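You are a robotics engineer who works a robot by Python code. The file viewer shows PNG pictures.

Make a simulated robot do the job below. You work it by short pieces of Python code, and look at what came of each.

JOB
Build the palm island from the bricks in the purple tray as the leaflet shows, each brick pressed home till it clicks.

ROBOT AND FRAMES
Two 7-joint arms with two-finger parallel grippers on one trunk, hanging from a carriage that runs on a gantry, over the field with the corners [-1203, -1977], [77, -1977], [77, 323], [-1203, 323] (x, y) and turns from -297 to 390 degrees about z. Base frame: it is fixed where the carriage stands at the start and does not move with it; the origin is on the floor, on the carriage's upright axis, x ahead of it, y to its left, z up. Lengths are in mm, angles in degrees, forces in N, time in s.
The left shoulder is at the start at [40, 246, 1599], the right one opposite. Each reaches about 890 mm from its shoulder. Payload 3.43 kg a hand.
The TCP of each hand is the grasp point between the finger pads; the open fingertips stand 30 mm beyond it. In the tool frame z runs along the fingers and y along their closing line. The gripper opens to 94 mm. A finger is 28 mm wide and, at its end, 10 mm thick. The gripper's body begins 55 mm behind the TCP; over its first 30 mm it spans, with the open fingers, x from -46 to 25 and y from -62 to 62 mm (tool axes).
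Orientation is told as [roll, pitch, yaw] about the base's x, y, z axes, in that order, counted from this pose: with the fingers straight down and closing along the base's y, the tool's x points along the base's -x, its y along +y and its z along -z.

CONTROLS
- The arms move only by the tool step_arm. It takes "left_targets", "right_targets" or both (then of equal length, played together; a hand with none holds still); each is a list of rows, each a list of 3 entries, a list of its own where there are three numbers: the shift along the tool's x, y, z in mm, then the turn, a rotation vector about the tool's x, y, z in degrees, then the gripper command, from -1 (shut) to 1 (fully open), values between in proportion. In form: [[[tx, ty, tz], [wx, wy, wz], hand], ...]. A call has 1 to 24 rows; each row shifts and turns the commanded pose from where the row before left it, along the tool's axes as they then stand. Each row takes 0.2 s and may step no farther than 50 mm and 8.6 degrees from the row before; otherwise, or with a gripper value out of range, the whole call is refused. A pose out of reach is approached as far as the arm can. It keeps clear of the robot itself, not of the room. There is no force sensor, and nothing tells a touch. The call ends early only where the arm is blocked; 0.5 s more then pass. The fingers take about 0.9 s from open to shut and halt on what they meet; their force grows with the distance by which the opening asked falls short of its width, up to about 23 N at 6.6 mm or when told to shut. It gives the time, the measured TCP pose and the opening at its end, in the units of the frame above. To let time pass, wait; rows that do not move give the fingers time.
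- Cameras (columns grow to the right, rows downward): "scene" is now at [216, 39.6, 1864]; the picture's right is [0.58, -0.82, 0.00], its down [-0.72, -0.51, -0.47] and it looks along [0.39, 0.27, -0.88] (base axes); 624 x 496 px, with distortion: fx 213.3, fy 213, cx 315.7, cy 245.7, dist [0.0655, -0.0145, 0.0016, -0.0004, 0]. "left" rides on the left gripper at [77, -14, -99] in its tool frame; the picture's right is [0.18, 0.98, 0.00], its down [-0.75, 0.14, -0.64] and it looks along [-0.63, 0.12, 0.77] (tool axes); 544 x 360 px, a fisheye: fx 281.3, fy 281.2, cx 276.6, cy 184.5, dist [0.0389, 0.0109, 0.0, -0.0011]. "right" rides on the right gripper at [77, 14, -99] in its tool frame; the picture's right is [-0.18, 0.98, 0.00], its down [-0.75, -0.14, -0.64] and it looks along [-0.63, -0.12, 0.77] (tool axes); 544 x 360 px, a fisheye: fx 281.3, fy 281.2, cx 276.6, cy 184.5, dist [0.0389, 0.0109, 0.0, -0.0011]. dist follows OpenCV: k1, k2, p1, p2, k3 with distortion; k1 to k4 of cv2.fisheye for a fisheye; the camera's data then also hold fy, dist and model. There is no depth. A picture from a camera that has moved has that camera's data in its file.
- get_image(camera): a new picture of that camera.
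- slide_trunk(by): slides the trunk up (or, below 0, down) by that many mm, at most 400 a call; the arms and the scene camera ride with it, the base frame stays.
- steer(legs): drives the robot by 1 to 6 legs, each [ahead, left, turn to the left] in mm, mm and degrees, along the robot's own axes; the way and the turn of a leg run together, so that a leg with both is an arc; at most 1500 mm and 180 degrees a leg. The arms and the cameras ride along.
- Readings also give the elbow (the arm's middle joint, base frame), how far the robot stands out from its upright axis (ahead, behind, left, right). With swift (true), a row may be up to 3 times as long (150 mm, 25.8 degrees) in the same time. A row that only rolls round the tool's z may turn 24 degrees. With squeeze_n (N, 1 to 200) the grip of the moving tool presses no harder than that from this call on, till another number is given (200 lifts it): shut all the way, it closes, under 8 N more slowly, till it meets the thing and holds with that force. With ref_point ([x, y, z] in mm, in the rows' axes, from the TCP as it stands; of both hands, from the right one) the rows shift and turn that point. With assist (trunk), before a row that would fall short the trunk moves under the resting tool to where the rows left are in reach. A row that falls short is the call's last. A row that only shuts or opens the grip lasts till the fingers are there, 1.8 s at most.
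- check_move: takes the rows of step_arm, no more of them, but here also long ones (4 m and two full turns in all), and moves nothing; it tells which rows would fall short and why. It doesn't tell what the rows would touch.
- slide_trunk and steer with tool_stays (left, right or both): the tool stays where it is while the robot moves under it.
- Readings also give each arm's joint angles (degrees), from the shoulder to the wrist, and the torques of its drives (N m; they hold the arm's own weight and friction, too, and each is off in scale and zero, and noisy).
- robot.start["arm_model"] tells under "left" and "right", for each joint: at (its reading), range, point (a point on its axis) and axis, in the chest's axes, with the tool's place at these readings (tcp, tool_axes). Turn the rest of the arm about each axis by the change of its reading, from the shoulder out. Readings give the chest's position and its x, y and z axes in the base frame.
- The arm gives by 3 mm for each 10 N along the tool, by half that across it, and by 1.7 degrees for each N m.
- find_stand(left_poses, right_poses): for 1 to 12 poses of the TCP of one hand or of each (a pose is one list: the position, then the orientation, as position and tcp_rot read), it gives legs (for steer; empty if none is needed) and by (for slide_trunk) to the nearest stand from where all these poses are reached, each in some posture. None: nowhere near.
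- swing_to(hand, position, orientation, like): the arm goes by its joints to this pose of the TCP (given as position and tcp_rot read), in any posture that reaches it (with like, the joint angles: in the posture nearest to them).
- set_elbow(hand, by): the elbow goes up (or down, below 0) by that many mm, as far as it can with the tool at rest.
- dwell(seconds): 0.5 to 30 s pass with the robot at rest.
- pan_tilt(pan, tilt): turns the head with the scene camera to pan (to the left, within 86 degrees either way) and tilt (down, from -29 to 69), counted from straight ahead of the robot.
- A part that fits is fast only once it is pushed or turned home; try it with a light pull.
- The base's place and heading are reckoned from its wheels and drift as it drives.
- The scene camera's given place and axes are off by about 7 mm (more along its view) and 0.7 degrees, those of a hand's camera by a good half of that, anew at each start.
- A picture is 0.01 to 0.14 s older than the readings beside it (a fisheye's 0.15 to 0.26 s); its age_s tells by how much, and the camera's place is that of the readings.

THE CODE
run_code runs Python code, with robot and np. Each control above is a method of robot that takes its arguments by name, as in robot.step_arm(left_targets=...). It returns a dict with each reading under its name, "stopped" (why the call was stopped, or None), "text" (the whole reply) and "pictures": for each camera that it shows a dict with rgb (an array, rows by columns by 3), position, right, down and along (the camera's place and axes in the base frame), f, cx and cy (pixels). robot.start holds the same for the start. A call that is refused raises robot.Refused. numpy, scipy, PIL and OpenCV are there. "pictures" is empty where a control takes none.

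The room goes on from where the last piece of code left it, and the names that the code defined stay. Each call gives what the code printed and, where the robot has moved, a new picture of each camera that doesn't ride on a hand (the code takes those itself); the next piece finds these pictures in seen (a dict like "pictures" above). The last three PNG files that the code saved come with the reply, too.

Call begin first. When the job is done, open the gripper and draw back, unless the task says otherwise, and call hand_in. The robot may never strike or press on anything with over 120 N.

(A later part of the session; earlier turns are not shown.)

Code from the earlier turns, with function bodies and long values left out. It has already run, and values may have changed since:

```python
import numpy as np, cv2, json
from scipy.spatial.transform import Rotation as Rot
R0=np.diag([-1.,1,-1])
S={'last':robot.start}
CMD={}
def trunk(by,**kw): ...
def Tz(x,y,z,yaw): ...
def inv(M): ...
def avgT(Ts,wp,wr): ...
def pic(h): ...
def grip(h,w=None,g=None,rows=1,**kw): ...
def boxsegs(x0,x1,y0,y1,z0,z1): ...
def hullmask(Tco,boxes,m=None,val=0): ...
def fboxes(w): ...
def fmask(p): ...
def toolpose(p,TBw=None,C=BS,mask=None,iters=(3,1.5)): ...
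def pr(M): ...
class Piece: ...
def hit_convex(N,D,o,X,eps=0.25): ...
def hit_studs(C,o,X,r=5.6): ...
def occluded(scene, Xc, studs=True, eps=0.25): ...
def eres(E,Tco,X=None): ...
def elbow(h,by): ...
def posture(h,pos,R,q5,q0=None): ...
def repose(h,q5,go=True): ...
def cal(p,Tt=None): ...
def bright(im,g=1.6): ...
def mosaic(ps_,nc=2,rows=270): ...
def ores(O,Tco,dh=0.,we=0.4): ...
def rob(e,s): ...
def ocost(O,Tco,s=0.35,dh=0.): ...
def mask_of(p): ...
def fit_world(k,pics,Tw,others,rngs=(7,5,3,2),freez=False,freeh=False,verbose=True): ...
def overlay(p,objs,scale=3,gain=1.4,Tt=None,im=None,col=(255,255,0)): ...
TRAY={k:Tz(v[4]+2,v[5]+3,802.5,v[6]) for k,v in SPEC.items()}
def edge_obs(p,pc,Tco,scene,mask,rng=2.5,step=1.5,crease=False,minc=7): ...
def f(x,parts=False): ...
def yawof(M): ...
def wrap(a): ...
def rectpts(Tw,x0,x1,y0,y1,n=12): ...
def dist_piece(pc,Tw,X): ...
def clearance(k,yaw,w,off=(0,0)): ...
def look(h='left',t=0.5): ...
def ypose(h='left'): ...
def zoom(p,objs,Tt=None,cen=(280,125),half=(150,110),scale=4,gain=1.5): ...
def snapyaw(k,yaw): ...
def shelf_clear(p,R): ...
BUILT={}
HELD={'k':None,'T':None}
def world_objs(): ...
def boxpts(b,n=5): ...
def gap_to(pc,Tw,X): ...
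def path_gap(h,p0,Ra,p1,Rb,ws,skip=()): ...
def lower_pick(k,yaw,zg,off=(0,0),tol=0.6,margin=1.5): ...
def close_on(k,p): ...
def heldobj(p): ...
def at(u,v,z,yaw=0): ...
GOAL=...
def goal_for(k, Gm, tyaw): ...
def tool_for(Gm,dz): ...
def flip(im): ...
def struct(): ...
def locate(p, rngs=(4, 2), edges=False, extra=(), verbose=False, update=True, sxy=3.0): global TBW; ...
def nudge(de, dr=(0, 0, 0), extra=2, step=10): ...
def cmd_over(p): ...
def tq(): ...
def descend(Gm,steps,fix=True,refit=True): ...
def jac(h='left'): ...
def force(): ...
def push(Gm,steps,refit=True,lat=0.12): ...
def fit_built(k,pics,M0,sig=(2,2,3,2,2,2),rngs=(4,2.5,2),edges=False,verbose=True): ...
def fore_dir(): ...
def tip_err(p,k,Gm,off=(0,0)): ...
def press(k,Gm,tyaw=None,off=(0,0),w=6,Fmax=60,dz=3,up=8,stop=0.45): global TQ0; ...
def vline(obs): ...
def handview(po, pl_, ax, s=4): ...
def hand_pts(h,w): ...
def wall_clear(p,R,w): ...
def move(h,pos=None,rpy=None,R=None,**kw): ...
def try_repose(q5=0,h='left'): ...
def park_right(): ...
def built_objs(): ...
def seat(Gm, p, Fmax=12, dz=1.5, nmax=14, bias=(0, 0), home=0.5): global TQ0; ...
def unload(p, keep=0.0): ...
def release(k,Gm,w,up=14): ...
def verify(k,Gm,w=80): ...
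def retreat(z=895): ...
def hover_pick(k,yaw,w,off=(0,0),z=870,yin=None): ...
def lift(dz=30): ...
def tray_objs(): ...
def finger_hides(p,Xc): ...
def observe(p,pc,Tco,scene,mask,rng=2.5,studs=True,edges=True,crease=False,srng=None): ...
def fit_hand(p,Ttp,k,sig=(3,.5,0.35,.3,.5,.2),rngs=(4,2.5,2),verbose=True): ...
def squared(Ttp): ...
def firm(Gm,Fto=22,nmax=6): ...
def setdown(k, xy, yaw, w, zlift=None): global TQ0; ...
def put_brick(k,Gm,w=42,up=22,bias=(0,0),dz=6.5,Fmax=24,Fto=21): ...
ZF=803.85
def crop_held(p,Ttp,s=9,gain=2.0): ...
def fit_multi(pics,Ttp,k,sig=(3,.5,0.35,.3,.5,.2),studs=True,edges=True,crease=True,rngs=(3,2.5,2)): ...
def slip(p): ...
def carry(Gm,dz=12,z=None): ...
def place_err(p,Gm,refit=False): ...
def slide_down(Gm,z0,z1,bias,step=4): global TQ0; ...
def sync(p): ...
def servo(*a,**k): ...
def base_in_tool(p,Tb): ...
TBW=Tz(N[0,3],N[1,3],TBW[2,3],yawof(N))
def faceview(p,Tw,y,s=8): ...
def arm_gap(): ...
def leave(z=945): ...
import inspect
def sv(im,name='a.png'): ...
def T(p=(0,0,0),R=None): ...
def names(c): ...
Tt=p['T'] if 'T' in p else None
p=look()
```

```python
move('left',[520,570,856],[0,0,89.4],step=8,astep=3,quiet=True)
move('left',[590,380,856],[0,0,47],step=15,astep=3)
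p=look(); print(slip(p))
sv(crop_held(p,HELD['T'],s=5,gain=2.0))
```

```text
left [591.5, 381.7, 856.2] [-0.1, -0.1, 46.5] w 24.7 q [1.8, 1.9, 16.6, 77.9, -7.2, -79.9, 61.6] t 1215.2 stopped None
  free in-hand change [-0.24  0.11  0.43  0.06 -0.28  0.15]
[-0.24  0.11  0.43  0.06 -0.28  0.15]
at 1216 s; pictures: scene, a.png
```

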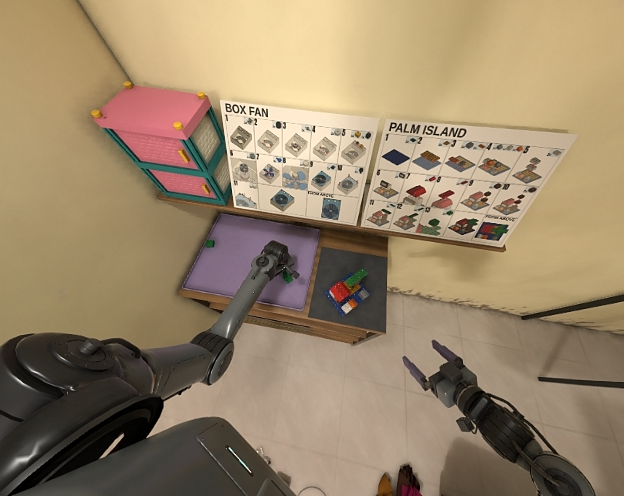

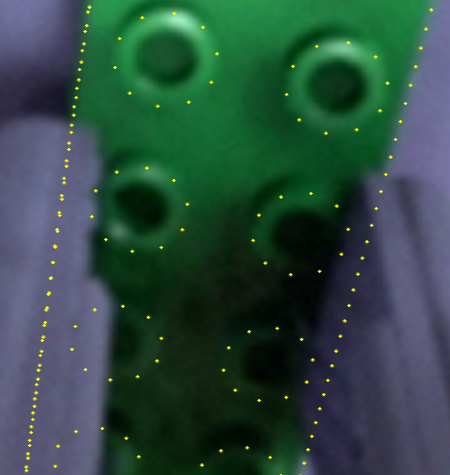

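```python
move('left',[595,300,968],[0,0,46.7],step=16,astep=3)
p=look(); print(slip(p))
Gm=goal_for('gp2',GOAL['gpB'],90)
print(np.round(Gm,2))
move('left',[603,100,968],[0,0,46.7],step=16,astep=3)
out=carry(Gm,12,z=968)
p=look(); print(slip(p))
sv(zoom(p,built_objs(),half=(200,130),scale=3,gain=1.6))
```

```text
left [597.4, 300.4, 967.8] [-0.1, -0.1, 46.5] w 24.7 q [4.4, 0.2, 6.4, 93.4, -2.6, -97.6, 67.4] t 1217.9 stopped None
  free in-hand change [-0.46  0.22  0.88  0.05 -0.46  0.12]
[-0.46  0.22  0.88  0.05 -0.46  0.12]
[[ 0. -1.  0. 48.]
 [ 1.  0.  0. 16.]
 [ 0.  0.  1. 95.]
 [ 0.  0.  0.  1.]]
left [603.4, 100.3, 967.5] [-0.1, -0.1, 46.5] w 24.7 q [22.6, -6.1, -15.0, 68.5, 5.5, -91.8, 81.9] t 1221.4 stopped None
left [605.5, 68.5, 945.2] [-0.2, -0.1, 46.6] w 24.7 q [27.2, -8.9, -16.0, 57.4, 6.4, -85.6, 83.0] t 1222.7 stopped None
in hand [-0.41  0.34 36.82] turn [-0.02  0.14  0.13] moved [0.05 0.09 0.09] studs 9 0.11 edges 49 0.29
  free in-hand change [-0.08  0.12  0.31 -0.04  0.07  0.13]
locate n 27 rms 0.19 d [-0.75  0.03 -0.1  -0.02 -0.02  0.11] sd [0.14 0.15 0.21 0.07]
  free in-hand change [-0.01  0.11  0.23 -0.04  0.21  0.08]
[-0.01  0.11  0.23 -0.04  0.21  0.08]
at 1224 s; pictures: scene, a.png
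```

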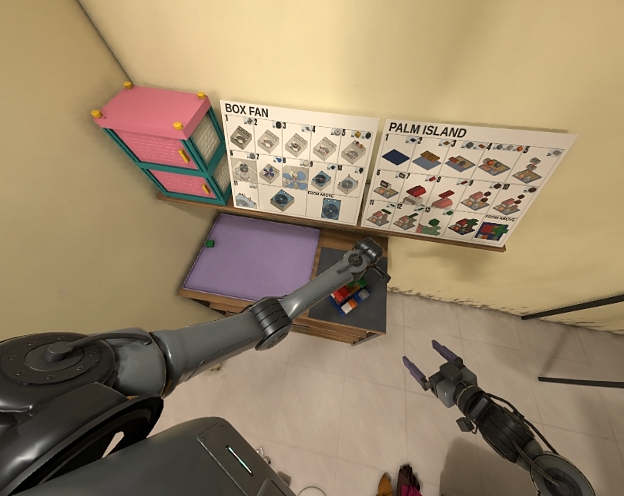

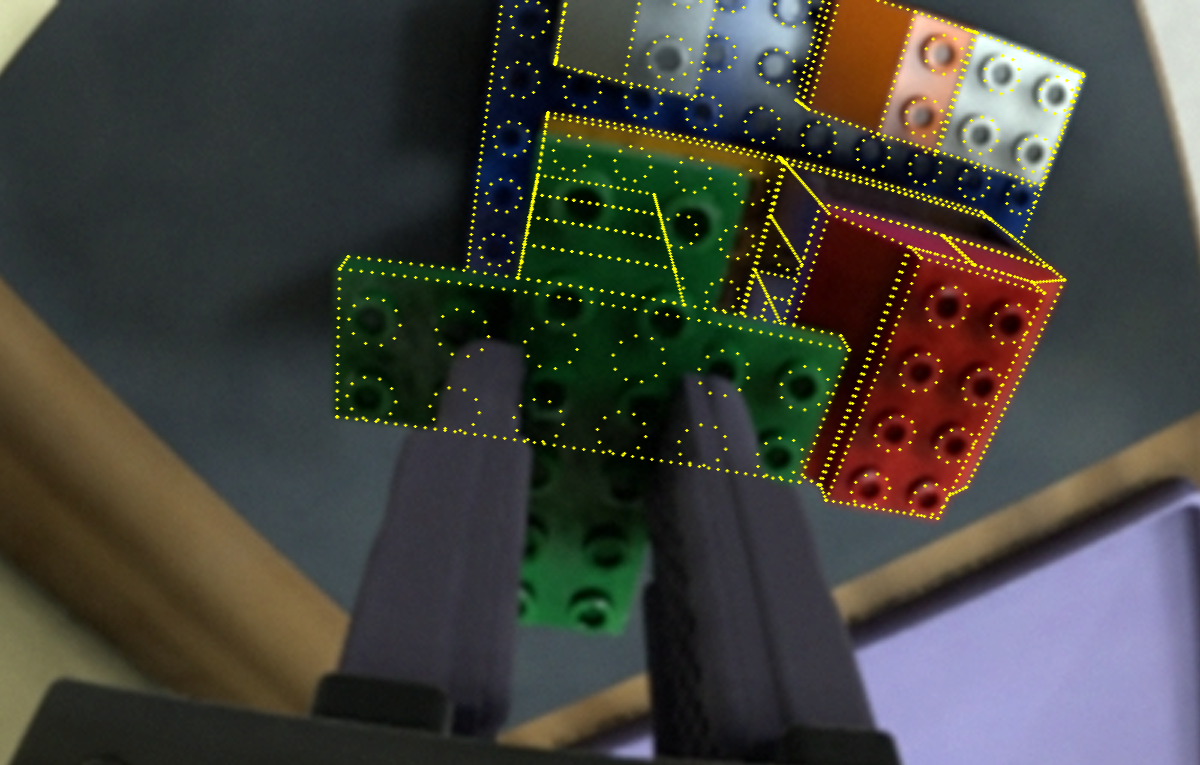

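```python
out=put_brick('gp2',Gm,w=40,up=22,Fmax=20,Fto=18)
print(np.round(TBW[:3,3],1))
p=look()
sv(zoom(p,built_objs(),half=(200,130),scale=3,gain=1.6))
```

```text
servo 0 e [-0.58  0.61 10.69] r [-0.03 -0.17 -0.18] n 27 rms 0.15
  servo 2 e [ 0.32 -0.1   6.88] r [-0.04 -0.2  -0.23] n 28 rms 0.17
  e [ 0.32 -0.14  6.91] r [-0.04 -0.2  -0.23] over -0.6 held [-0.41  0.34 36.82] F [0.16 0.   0.12]
  e [0.15 0.1  4.5 ] r [-0.13 -0.2  -0.16] over 0.3 held [-0.41  0.34 36.82] F [ 0.13  0.   -0.14]
  e [0.32 0.06 3.35] r [-0.07 -0.12 -0.16] over -0.1 held [-0.41  0.34 36.82] F [ 0.74  0.01 -2.85]
  e [0.32 0.08 3.03] r [-0.08 -0.1  -0.15] over -1.2 held [-0.41  0.34 36.82] F [ 1.64  0.2  -4.82]
  e [0.52 0.09 2.67] r [-0.03 -0.24 -0.18] over -3.4 held [-0.41  0.34 36.82] F [ 1.66 -0.07 -8.9 ]
  e [ 0.62 -0.08  0.35] r [-0.05 -0.23 -0.23] over -3.6 held [-0.41  0.34 36.82] F [ 1.65 -0.06 -9.53]
  firm e [ 0.66 -0.    0.08] over -7.3 held [-0.41  0.34 36.82] F [  3.22   0.29 -18.19]
  rest force [-0.77 -0.92  0.73]
gp2 offset [ 0.01 -0.02 -0.12  1.27  0.38  0.01] sd [0.05 0.05 0.19 0.45 0.29 0.05] studs 12 0.16
  free fit [ 0.18 -0.3  -0.39 -0.13  0.16  0.06]
[559.2  90.5 802.8]
at 1240 s; pictures: scene, a.png
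```

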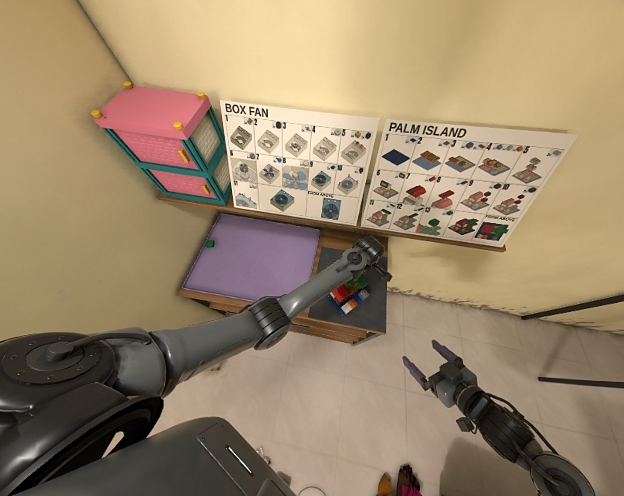

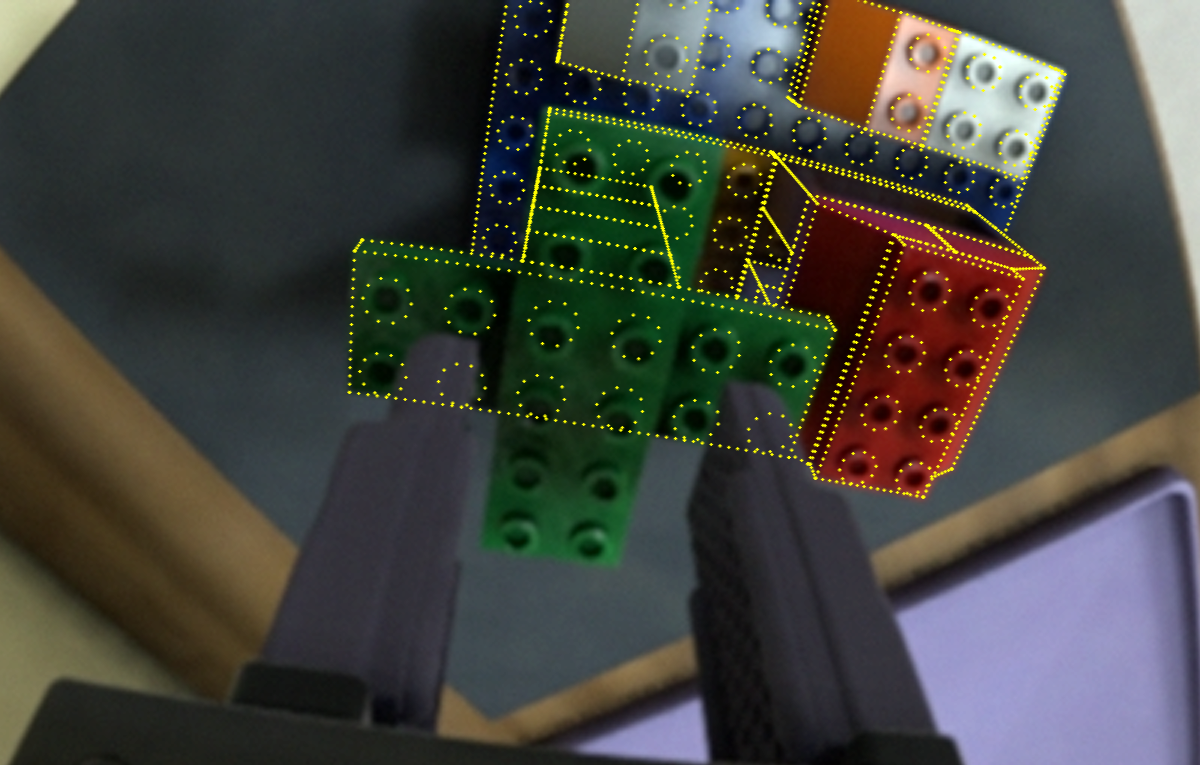

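```python
BUILT['gp2']=Gm.copy(); TRAY.pop('gp2',None)
move('left',[603,70,985],[0,0,47],step=25,quiet=True)
move('left',[590,280,970],[0,0,65],step=40,quiet=True)
move('left',[600,560,890],[0,0,95],step=40)
trunk(-120,tool_stays='left')
print(S['last']['left_position'],S['last']['right_position'],S['last']['left_joint angles'])
print(np.round(TRAY['gb'],2))
def Rtilt(yaw,th): return Rot.from_euler('z',yaw,degrees=True).as_matrix()@R0@Rot.from_euler('y',-th,degrees=True).as_matrix()
c_=TRAY['gb'][:3,3]
for th in [15,20,25,30]:
    R_=Rtilt(106.5,th); tip=np.array([c_[0],c_[1],ZF+3+14*np.sin(np.radians(th))]); pos=tip-30*R_[:,2]
    print(th,np.round(pos,1),wall_clear(pos,R_,46))
```

```text
left [602.0, 559.1, 887.2] [0.0, 0.4, 94.6] w 39.8 q [5.1, 2.8, 40.9, 79.0, 10.2, -84.7, 68.1] t 1244.5 stopped None
trunk [59.9, 229.3, 1355.8]
[601.8, 559.3, 887.6] [347.2, -129.0, 915.7] [3.3, 4.3, 39.6, 98.6, 5.6, -104.0, 73.9]
[[  0.96  -0.28   0.   682.06]
 [  0.28   0.96   0.   775.16]
 [  0.     0.     1.   803.85]
 [  0.     0.     0.     1.  ]]
15 [684.3 767.7 839.5] 16.03331713731791
20 [685.  765.3 839.8] 20.849985230776838
25 [685.7 763.  840. ] 21.298125754993976
30 [686.3 760.8 839.8] 21.838855371410546
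at 1247 s; pictures: scene
```

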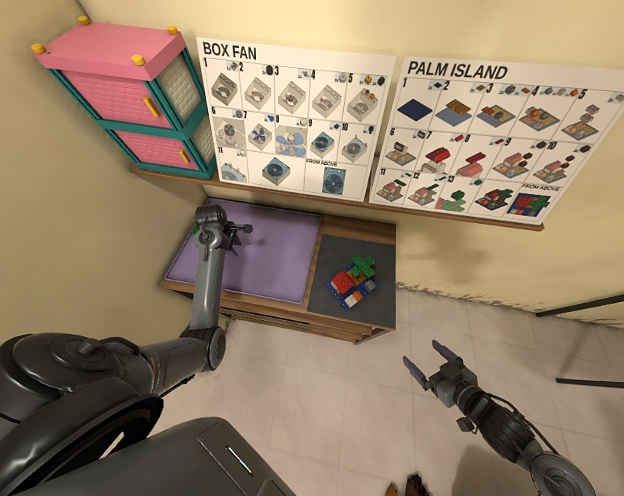

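```python
Rg=Rtilt(106.5,22)
move('left',[606,640,868],R=Rg,g=None,step=25,astep=6) if False else move('left',[606,640,868],R=Rg,step=25,astep=6)
grip('left',w=43)
print(arm_gap(), S['last']['left_elbow'])
move('left',[660,715,862],R=Rg,step=20,astep=6)
print(arm_gap(), S['last']['left_elbow'])
p=look()
TRAY['gb']=fit_world('gb',[p],TRAY['gb'],TRAY)[0] if False else TRAY['gb']
sv(zoom(p,tray_objs(),half=(200,130),scale=3,gain=1.8))
```

```text
left [604.7, 641.6, 865.9] [0.3, -22.0, 106.7] w 39.8 q [-4.1, 23.2, 22.6, 87.7, 11.9, -100.3, 95.2] t 1248.4 stopped None
106.1 [266.7, 568.9, 1047.5]
left [658.8, 715.5, 861.3] [0.3, -21.9, 106.6] w 42.4 q [6.8, 28.9, 27.0, 68.1, 8.8, -92.1, 89.1] t 1250.5 stopped None
59.4 [326.9, 572.0, 1072.8]
at 1251 s; pictures: scene, a.png
```

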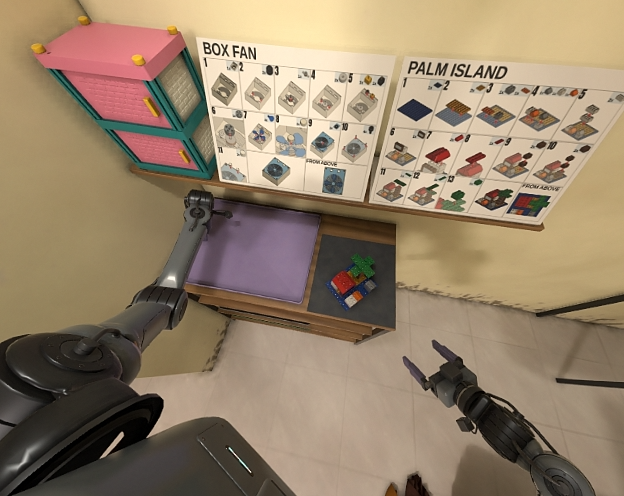

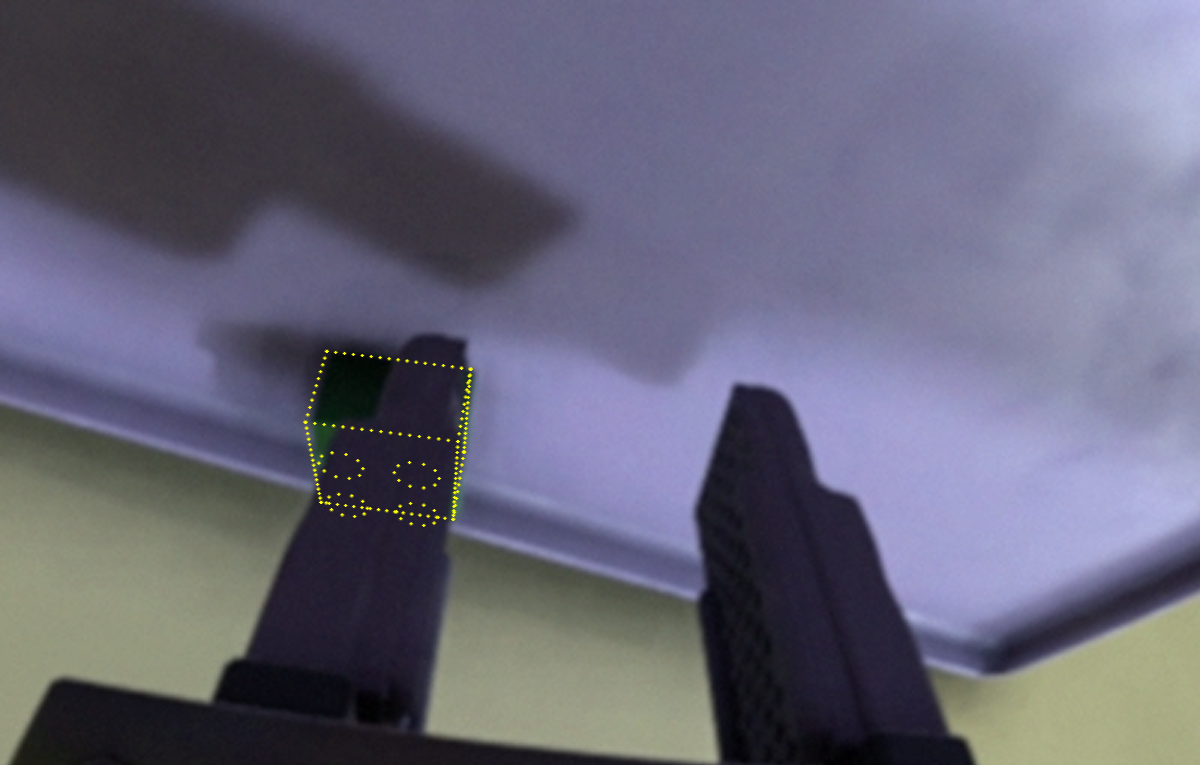

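```python
move('left',[696,728,853],R=Rg,step=12,astep=6)
print(arm_gap(), S['last']['left_elbow'])
p=look()
out=fit_world('gb',[p],TRAY['gb'],TRAY)
Tn=out[0] if isinstance(out,tuple) else out
TRAY['gb']=Tn
sv(zoom(p,tray_objs(),half=(150,110),scale=4,gain=2.0))
```

```text
left [695.9, 729.5, 852.7] [0.2, -22.0, 106.6] w 42.4 q [15.9, 32.4, 23.6, 53.8, 7.7, -86.2, 89.2] t 1252.2 stopped None
37.6 [374.4, 565.9, 1093.5]
gb   [681.86 773.74 803.85  16.04] dh 0.00 views 1 studs 4 0.11 edges 65 0.32
at 1253 s; pictures: scene, a.png
```

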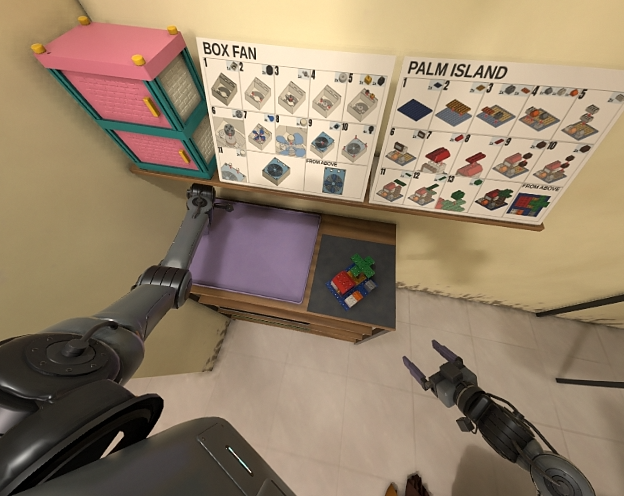

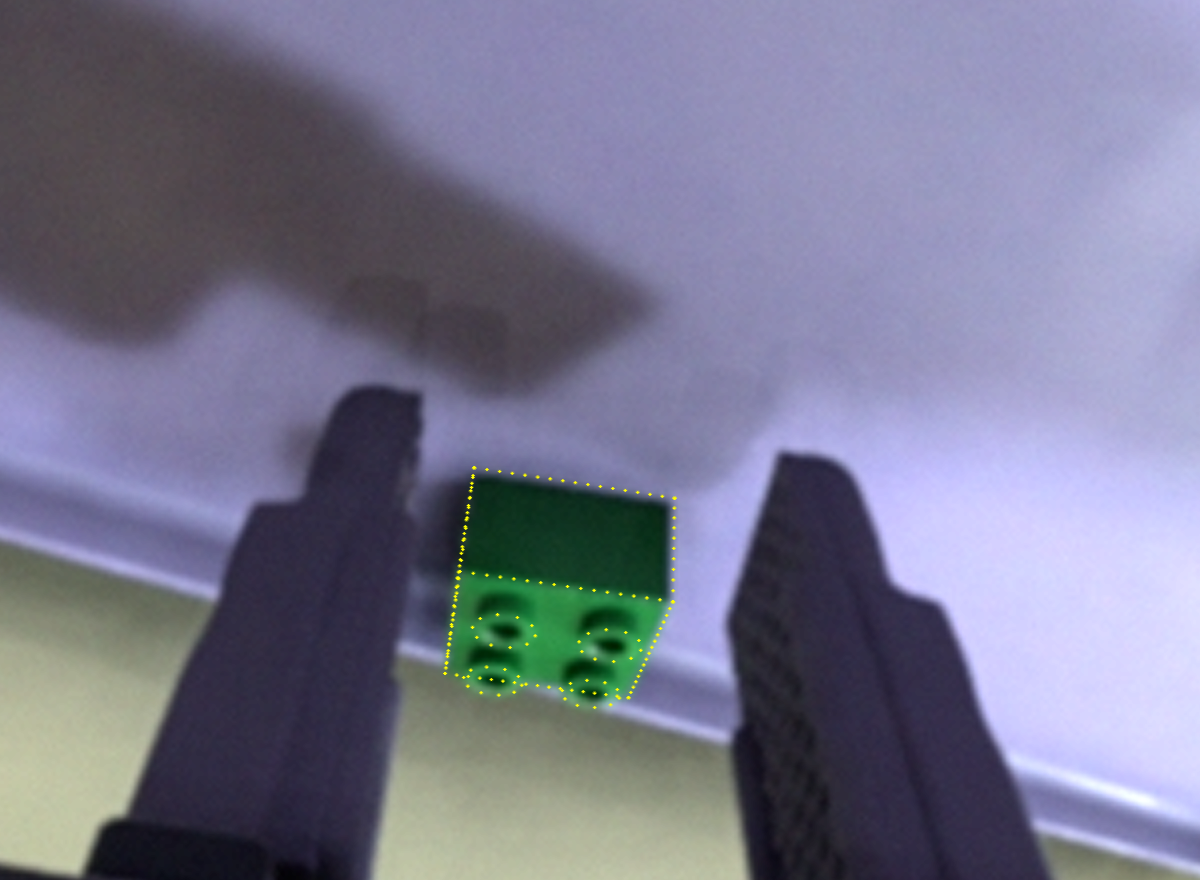

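```python
def gbpose(back=4.,hz=8.7):
    yaw=np.degrees(np.arctan2(TRAY['gb'][1,0],TRAY['gb'][0,0]))+90
    R_=Rtilt(yaw,22); s_=np.array([np.cos(np.radians(yaw)),np.sin(np.radians(yaw)),0])
    tip=TRAY['gb'][:3,3]-back*s_+[0,0,hz]
    return tip-30*R_[:,2],R_
pos,Rg=gbpose(16,12)
move('left',pos,R=Rg,step=6,astep=6,margin=2)
p=look()
out=fit_world('gb',[p],TRAY['gb'],TRAY,rngs=(4,3,2)); TRAY['gb']=out[0] if isinstance(out,tuple) else out
print(np.round(inv(p['Ta'])@TRAY['gb'],2), arm_gap())
pos,Rg=gbpose()
print(np.round(pos,1),wall_clear(pos,Rg,43))
move('left',pos+[0,0,0.5],R=Rg,step=5,astep=6,margin=2)
p=look()
out=fit_world('gb',[p],TRAY['gb'],TRAY,rngs=(4,3,2)); TRAY['gb']=out[0] if isinstance(out,tuple) else out
print(np.round(inv(p['Ta'])@TRAY['gb'],2), arm_gap())
print(np.round(inv(T(pos,Rg))@TRAY['gb'],2))
sv(zoom(p,tray_objs(),half=(150,110),scale=4,gain=2.0))
```

```text
left [689.1, 747.5, 843.2] [0.3, -21.9, 106.1] w 42.4 q [15.3, 33.0, 25.6, 51.3, 6.9, -83.3, 87.8] t 1253.8 stopped None
gb   [681.67 774.88 803.85  15.83] dh 0.00 views 1 studs 4 0.16 edges 41 0.20
[[  0.    -0.93  -0.37 -12.05]
 [ -1.    -0.01   0.    -0.23]
 [ -0.01   0.37  -0.93  47.23]
 [  0.     0.     0.     1.  ]] 48.1
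[685.8 760.2 840.4] 25.8852437611273
left [685.5, 760.6, 840.1] [0.3, -21.9, 106.3] w 42.4 q [15.5, 33.7, 26.7, 49.4, 6.3, -81.8, 87.0] t 1255.3 stopped None
gb   [681.29 774.26 803.85  15.27] dh 0.00 views 1 studs 4 0.08 edges 24 0.13
[[ 0.01 -0.93 -0.37 -0.07]
 [-1.   -0.01  0.    0.91]
 [-0.01  0.37 -0.93 39.26]
 [ 0.    0.    0.    1.  ]] 50.1
[[ 0.01 -0.93 -0.37  0.01]
 [-1.   -0.01  0.    0.54]
 [-0.    0.37 -0.93 39.38]
 [ 0.    0.    0.    1.  ]]
at 1256 s; pictures: scene, a.png
```

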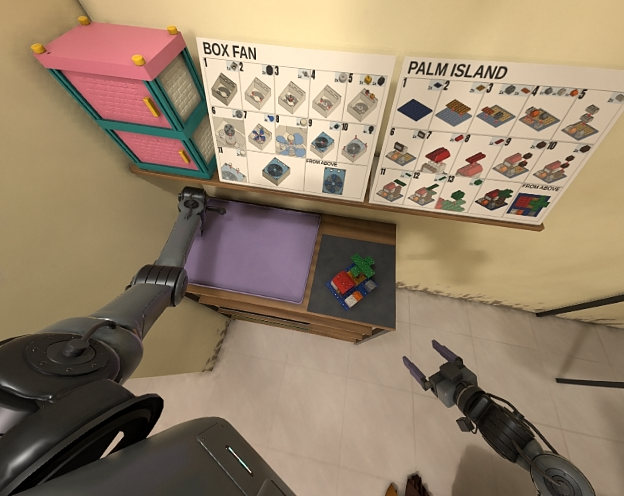

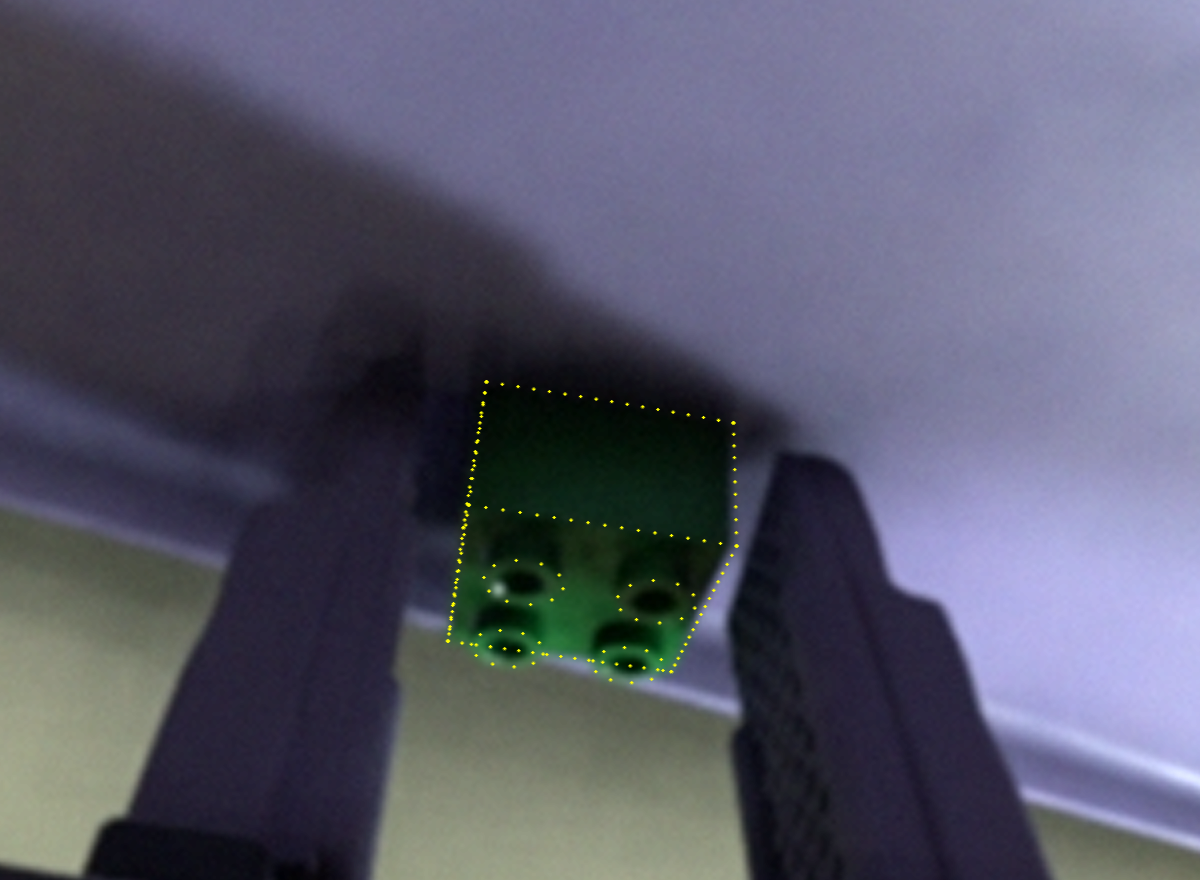

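```python
Th=inv(p['Ta'])@TRAY['gb']
grip('left',g=-1,rows=2)
print(S['last']['left_gripper_width'])
Th[1,3]=0.25
Rfix=Rot.from_euler('y',22,degrees=True).as_matrix()@np.array([[0,-1,0],[-1,0,0],[0,0,-1.]])
print(np.round(Rfix,2))
Th[:3,:3]=Rfix
HELD.update(k='gb',T=Th.copy(),T0=Th.copy()); HELD['from']=TRAY.pop('gb')
c0=CMD['left'][0].copy()
move('left',c0+[0.5,-2,8],R=CMD['left'][1],step=4,quiet=True)
move('left',c0+[6,-40,12],R=CMD['left'][1],step=10)
p=look()
res=fit_multi([p],HELD['T'],'gb',sig=(1.5,.3,1.5,.3,2,.2))
print(np.round(res[0],2),np.round(res[1],2))
sv(crop_held(p,res[0],s=6,gain=2.0))
```

```text
30.9
[[ 0.   -0.93 -0.37]
 [-1.    0.    0.  ]
 [ 0.    0.37 -0.93]]
left [691.2, 720.9, 851.9] [0.2, -22.0, 105.8] w 30.9 q [14.0, 31.3, 23.8, 57.1, 8.8, -87.2, 88.2] t 1259.1 stopped None
[[ 0.   -0.93 -0.37 -0.31]
 [-1.   -0.   -0.    0.31]
 [ 0.    0.37 -0.93 39.75]
 [ 0.    0.    0.    1.  ]] [-0.25  0.06  0.48 -0.   -0.19  0.01]
at 1260 s; pictures: scene, a.png
```

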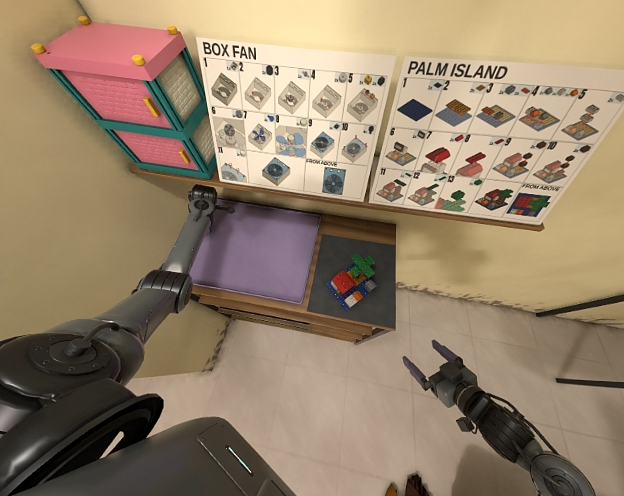

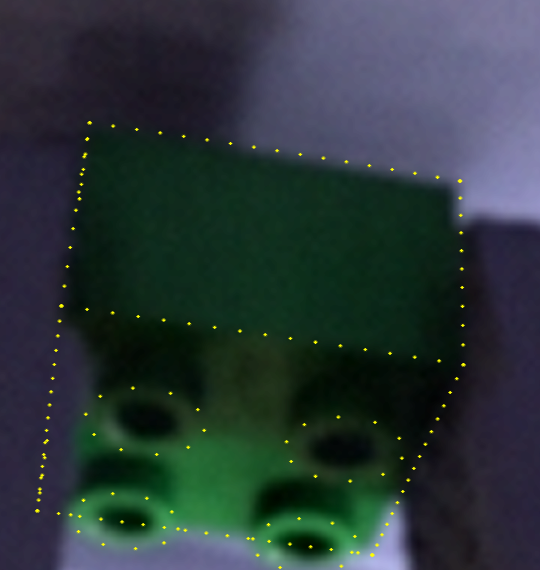

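```python
HELD['T']=res[0]
Rg=Rtilt(100,22)
move('left',[606,630,852],R=Rg,step=15,astep=3)
p=look()
res=fit_multi([p],HELD['T'],'gb',sig=(1.5,.3,1.5,.3,2,.2)); HELD['T']=res[0]
Tw_=p['Ta']@HELD['T']; print(np.round(Tw_,2), np.round(res[1],2))
h=Tw_[2,3]-ZF
move('left',CMD['left'][0]-[0,0,h-2.5],R=Rg,step=4,quiet=True,margin=-5)
p=look(); Tw_=p['Ta']@HELD['T']; h=Tw_[2,3]-ZF; print('h',h)
move('left',CMD['left'][0]-[0,0,h+0.6],R=Rg,step=2,quiet=True,margin=-5)
p=look(); Tw_=p['Ta']@HELD['T']; h=Tw_[2,3]-ZF; print('h',h)
```

```text
left [605.6, 630.4, 852.9] [0.0, -22.1, 100.2] w 30.9 q [-5.3, 22.5, 20.0, 87.9, 14.4, -96.5, 89.8] t 1261.8 stopped None
[[  0.98  -0.18   0.   603.25]
 [  0.18   0.98  -0.   645.09]
 [  0.     0.     1.   815.57]
 [  0.     0.     0.     1.  ]] [-0.22 -0.    0.18 -0.02 -0.01  0.02]
h 2.312174545165476
h -0.035381671218260635
at 1265 s; pictures: scene
```

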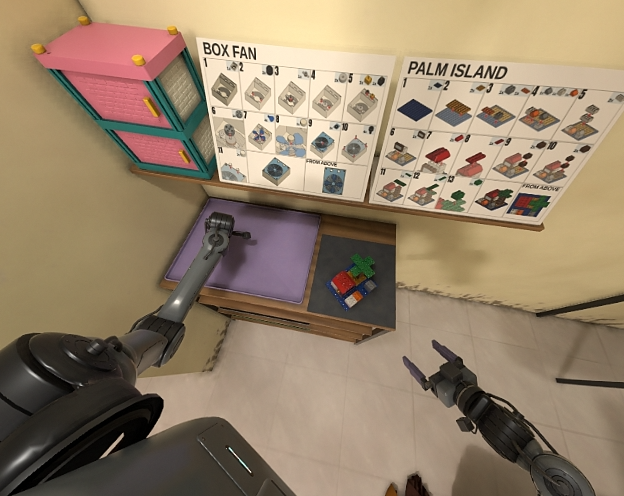

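```python
grip('left',w=46,rows=2)
yw=np.degrees(np.arctan2(Tw_[1,0],Tw_[0,0]))
TRAY['gb']=Tz(Tw_[0,3],Tw_[1,3],ZF,yw); HELD['k']=None
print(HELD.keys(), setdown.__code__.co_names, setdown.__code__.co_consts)
move('left',CMD['left'][0]+[0,0,28],R=Rg,step=8,quiet=True,margin=1)
move('left',[603,640,870],[0,0,yw+90],step=15,astep=5)
p=hover_pick('gb',yw+90,46)
sv(zoom(p,tray_objs(),half=(150,110),scale=4,gain=2.0))
```

```text
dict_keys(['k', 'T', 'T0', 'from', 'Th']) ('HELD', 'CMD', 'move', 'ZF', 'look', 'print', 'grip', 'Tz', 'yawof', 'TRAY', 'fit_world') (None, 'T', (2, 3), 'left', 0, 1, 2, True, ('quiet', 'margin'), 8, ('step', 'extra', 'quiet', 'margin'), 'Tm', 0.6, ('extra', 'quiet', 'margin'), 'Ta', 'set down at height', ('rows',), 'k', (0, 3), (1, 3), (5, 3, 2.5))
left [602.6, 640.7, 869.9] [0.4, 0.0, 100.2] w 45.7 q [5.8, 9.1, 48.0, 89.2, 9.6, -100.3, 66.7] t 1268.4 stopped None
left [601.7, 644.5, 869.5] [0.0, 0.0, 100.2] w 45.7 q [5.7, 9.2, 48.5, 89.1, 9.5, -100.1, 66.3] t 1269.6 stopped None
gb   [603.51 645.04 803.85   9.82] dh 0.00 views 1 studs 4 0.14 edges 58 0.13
at 1270 s; pictures: scene, a.png
```

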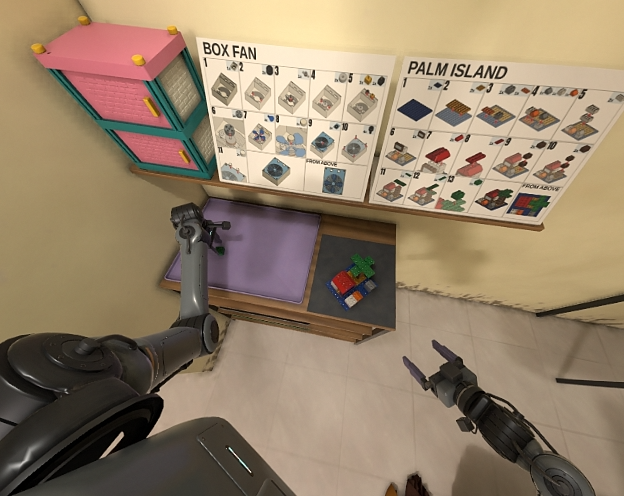

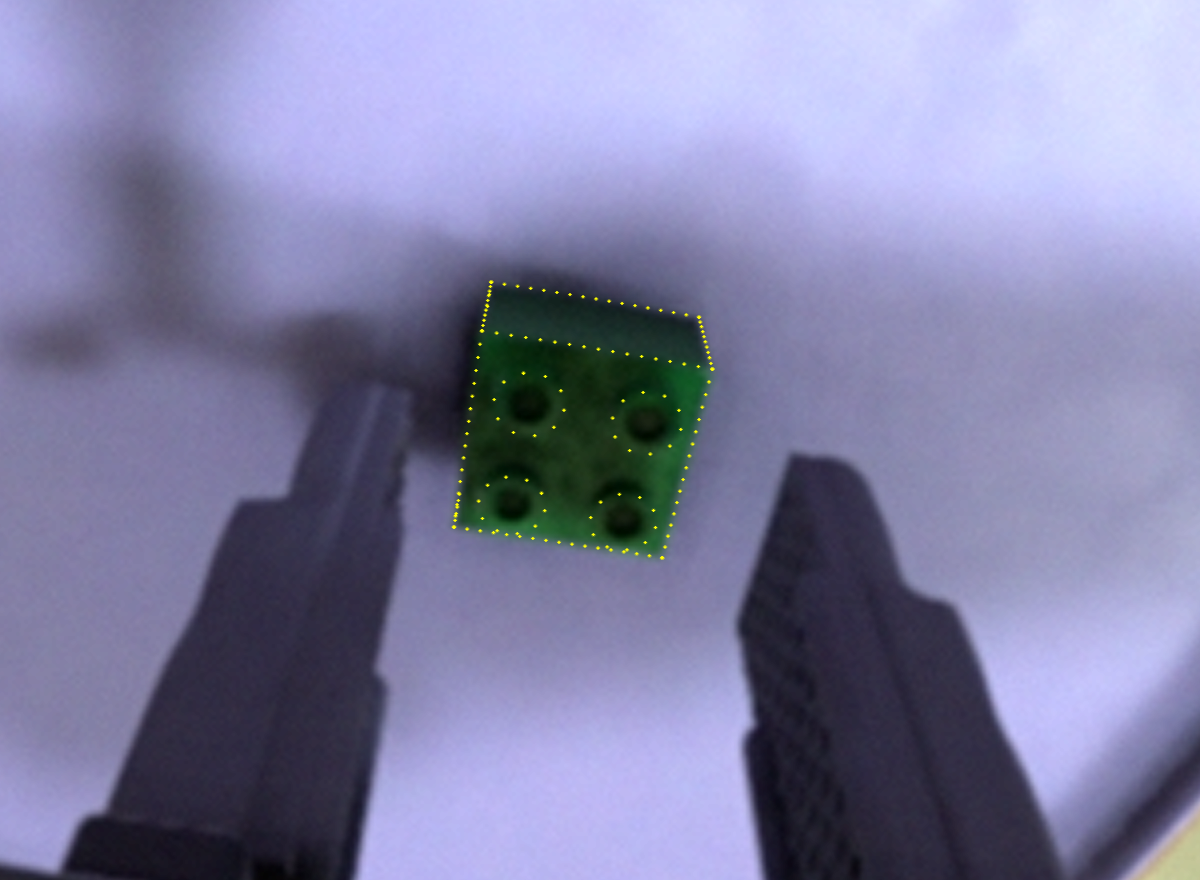

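```python
trunk(120,tool_stays='left')
p=hover_pick('gb',99.8,46)
p=lower_pick('gb',99.8,3.5)
p=close_on('gb',p)
lift(15)
p=look(); print(slip(p))
move('left',[595,380,855],[0,0,46.7],step=15,astep=3)
p=look(); print(slip(p))
sv(crop_held(p,HELD['T'],s=6,gain=2.0))
```

```text
trunk [59.1, 229.7, 1474.4]
left [603.3, 645.6, 869.9] [0.0, 0.0, 100.2] w 45.7 q [8.2, 9.7, 51.1, 67.7, 2.6, -80.5, 70.5] t 1273.7 stopped None
gb   [603.43 644.69 803.85   9.96] dh 0.00 views 1 studs 4 0.04 edges 60 0.14
gb   [603.   644.75 803.85   9.91] dh 0.00 views 1 studs 4 0.03 edges 42 0.11
  err [-0.7  -0.44 -1.04] -0.27 tilt [ 0.06 -0.01]
  err [ 0.42 -0.4   0.42] -0.04 tilt [ 0.07 -0.04]
before [ 0.5  -0.39 33.08]
width 31.0
31.0
in hand [ 0.33  0.11 33.11] turn [-0.06 -0.01  0.06] moved [-0.17 -0.14  0.04] studs 4 0.13 edges 11 0.17
in hand [ 0.26  0.12 33.11] turn [-0.05 -0.12  0.06] moved [-0.24 -0.13  0.03] studs 4 0.12 edges 28 0.19
  free in-hand change [-0.64 -0.06  0.42 -0.08 -0.3   0.09]
[-0.64 -0.06  0.42 -0.08 -0.3   0.09]
left [595.6, 382.1, 853.4] [0.2, 0.0, 47.2] w 31.0 q [3.0, 1.6, 16.6, 76.4, -3.6, -79.8, 58.5] t 1285.2 stopped None
  free in-hand change [-0.56 -0.09 -0.14 -0.06 -0.53  0.11]
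[-0.56 -0.09 -0.14 -0.06 -0.53  0.11]
at 1286 s; pictures: scene, a.png
```

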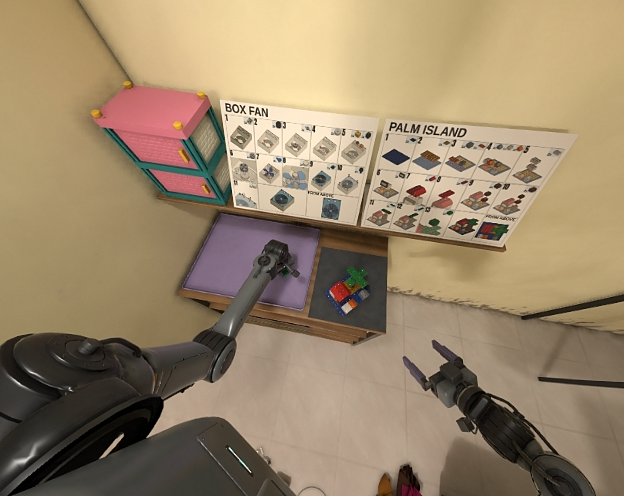

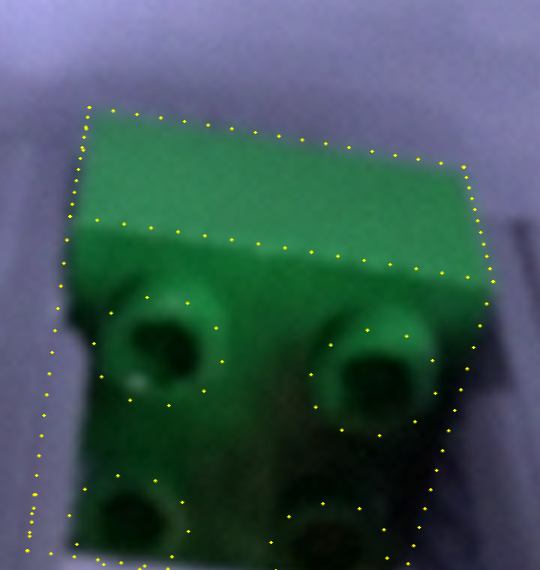

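```python
move('left',[595,300,970],[0,0,46.7],step=18,astep=3)
Gm=goal_for('gb',GOAL['gb'],90)
move('left',[603,100,970],[0,0,46.7],step=18,astep=3)
out=carry(Gm,12,z=970)
p=look(); print(slip(p))
sv(zoom(p,built_objs(),half=(200,130),scale=3,gain=1.6))
```

```text
left [597.9, 300.3, 968.9] [0.1, 0.0, 47.2] w 31.0 q [4.8, 0.7, 5.3, 93.3, 1.5, -98.2, 65.0] t 1287.6 stopped None
left [605.0, 99.3, 967.1] [0.1, 0.0, 47.2] w 30.8 q [23.2, -6.4, -15.3, 67.9, 8.8, -92.0, 79.5] t 1290.5 stopped None
left [608.8, 68.7, 948.3] [0.1, 0.0, 47.2] w 30.8 q [28.0, -9.4, -15.6, 56.5, 9.2, -85.9, 80.5] t 1292.0 stopped None
in hand [ 1.35 -0.03 33.19] turn [-0.02 -0.05 -0.  ] moved [ 0.86 -0.28  0.11] studs 4 0.27 edges 4 0.20
  free in-hand change [-0.48 -0.09  1.64  0.01 -0.61  0.03]
locate n 39 rms 0.18 d [-0.35  1.12 -0.35  0.   -0.08  0.13] sd [0.1  0.11 0.19 0.06]
  free in-hand change [-0.45 -0.07  1.52  0.02 -0.69  0.02]
[-0.45 -0.07  1.52  0.02 -0.69  0.02]
at 1293 s; pictures: scene, a.png
```

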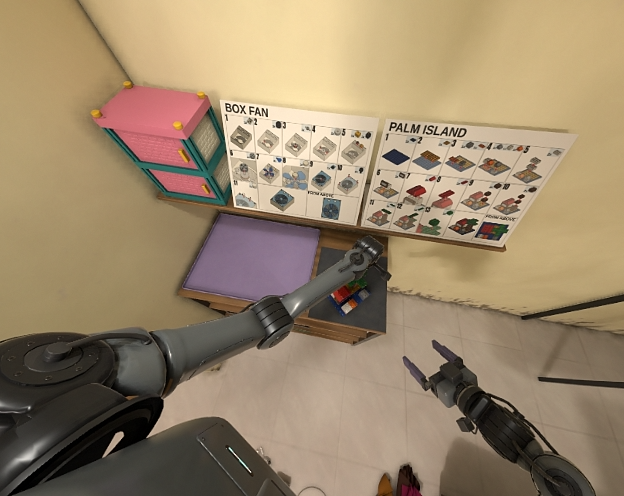

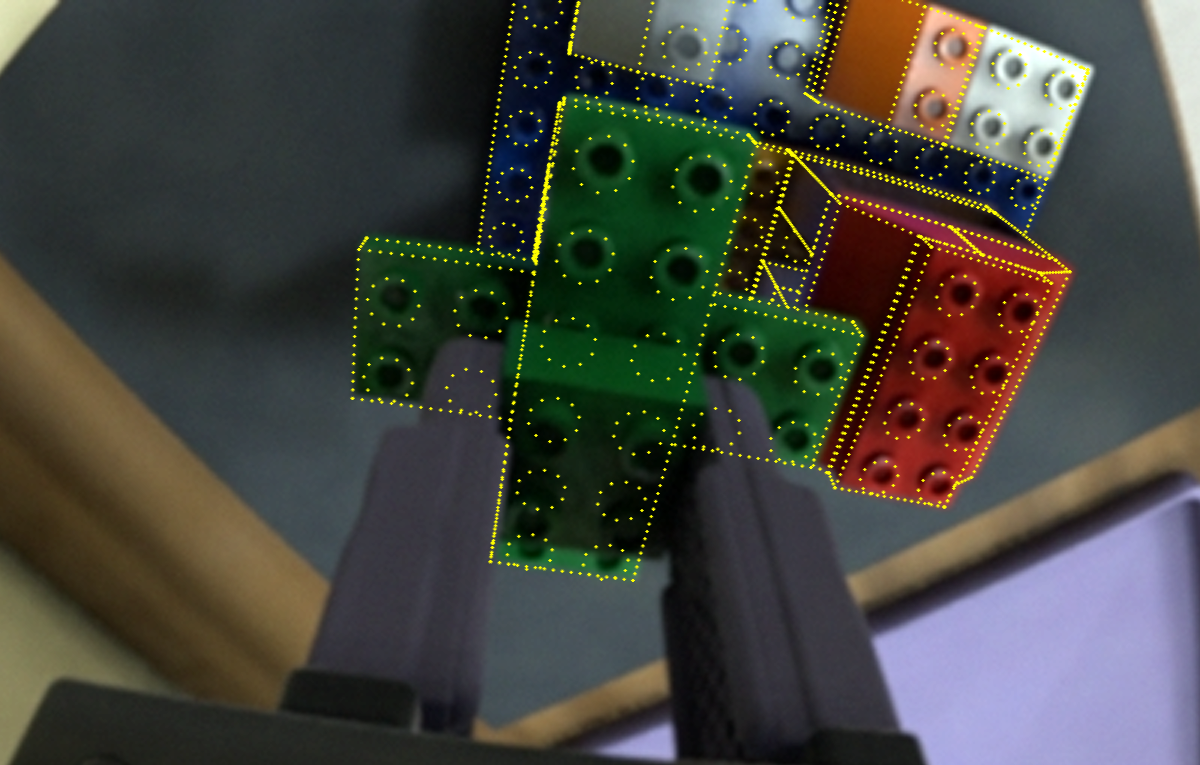

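```python
T1=HELD['T0'].copy(); T1[:3,3]=[0.26,0.12,35.0]
res=fit_multi([p],T1,'gb',sig=(.25,.3,3,.3,.4,.2))
print(np.round(res[0],2),np.round(res[1],2))
res2=fit_multi([p],T1,'gb',sig=(3,.3,3,.3,.3,.2))
print(np.round(res2[0],2),np.round(res2[1],2))
sv(crop_held(p,res[0],s=8,gain=2.5))
```

```text
[[ 0.   -1.    0.    0.26]
 [-1.   -0.    0.    0.17]
 [-0.   -0.   -1.   34.66]
 [ 0.    0.    0.    1.  ]] [-0.    0.05 -0.34  0.03 -0.06  0.01]
[[ 0.   -1.    0.    0.26]
 [-1.   -0.    0.    0.17]
 [-0.   -0.   -1.   34.67]
 [ 0.    0.    0.    1.  ]] [-0.    0.05 -0.33  0.03 -0.03  0.01]
at 1293 s; pictures: a.png
```

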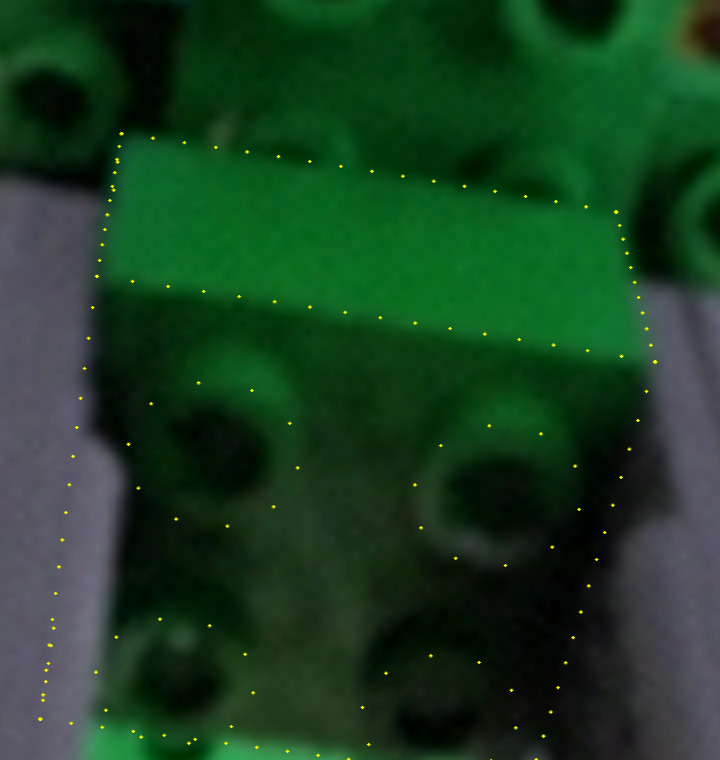

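```python
HELD['T']=res[0].copy(); HELD['T0']=res[0].copy()
if 'Th' in HELD: print(np.round(HELD['Th'],2) if isinstance(HELD['Th'],np.ndarray) else HELD['Th'])
out=put_brick('gb',Gm,w=44,up=26,Fmax=20,Fto=18)
print(np.round(TBW[:3,3],1))
p=look()
BUILT['gb']=Gm.copy()
sv(zoom(p,built_objs(),half=(200,130),scale=3,gain=1.6))
```

```text
[[-0.   -1.    0.    1.35]
 [-1.    0.   -0.   -0.03]
 [ 0.   -0.   -1.   33.19]
 [ 0.    0.    0.    1.  ]]
  servo 0 e [3.1  3.49 9.2 ] r [ 0.01 -0.03  0.52] n 39 rms 0.20
  servo 4 e [-0.38 -0.04  6.74] r [ 0.09 -0.07 -0.04] n 38 rms 0.15
  resync [ 1.87 -0.17 -1.01]
  e [ 0.21 -0.72  5.33] r [ 0.06 -0.1  -0.05] over 0.1 held [ 0.26  0.17 34.66] F [-0.44  0.67  0.79]
  e [ 0.47 -0.2   4.36] r [ 0.04 -0.09 -0.05] over -0.4 held [ 0.26  0.17 34.66] F [-0.19  1.78 -1.92]
  e [ 0.37 -0.03  4.03] r [ 0.04 -0.07 -0.11] over -1.6 held [ 0.26  0.17 34.66] F [ 0.54  2.02 -3.84]
  e [ 0.52 -0.08  3.49] r [-0.   -0.22 -0.03] over -3.6 held [ 0.26  0.17 34.66] F [ 0.6   1.83 -7.43]
  e [ 0.7  -0.13  1.26] r [-0.   -0.21 -0.04] over -3.8 held [ 0.26  0.17 34.66] F [ 0.08  2.34 -8.82]
  e [ 0.47 -0.12  0.76] r [ 0.07 -0.12 -0.01] over -5.8 held [ 0.26  0.17 34.66] F [  0.94   0.94 -12.78]
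  e [ 0.45 -0.09  0.56] r [ 0.1  -0.01 -0.03] over -8.1 held [ 0.26  0.17 34.66] F [  3.39   1.51 -18.77]
  e [ 0.44 -0.09  0.55] r [ 0.1  -0.1  -0.03] over -10.6 held [ 0.26  0.17 34.66] F [  3.     1.36 -22.27]
  rest force [-1.04  2.36 -1.73]
gb offset [-0.   -0.    0.19 -0.03  0.42 -0.  ] sd [0.05 0.05 0.71 0.9  0.35 0.05] studs 4 0.17
  free fit [ 0.09  0.04  0.08 -0.07  0.19 -0.71]
[559.   90.6 802.8]
at 1313 s; pictures: scene, a.png
```

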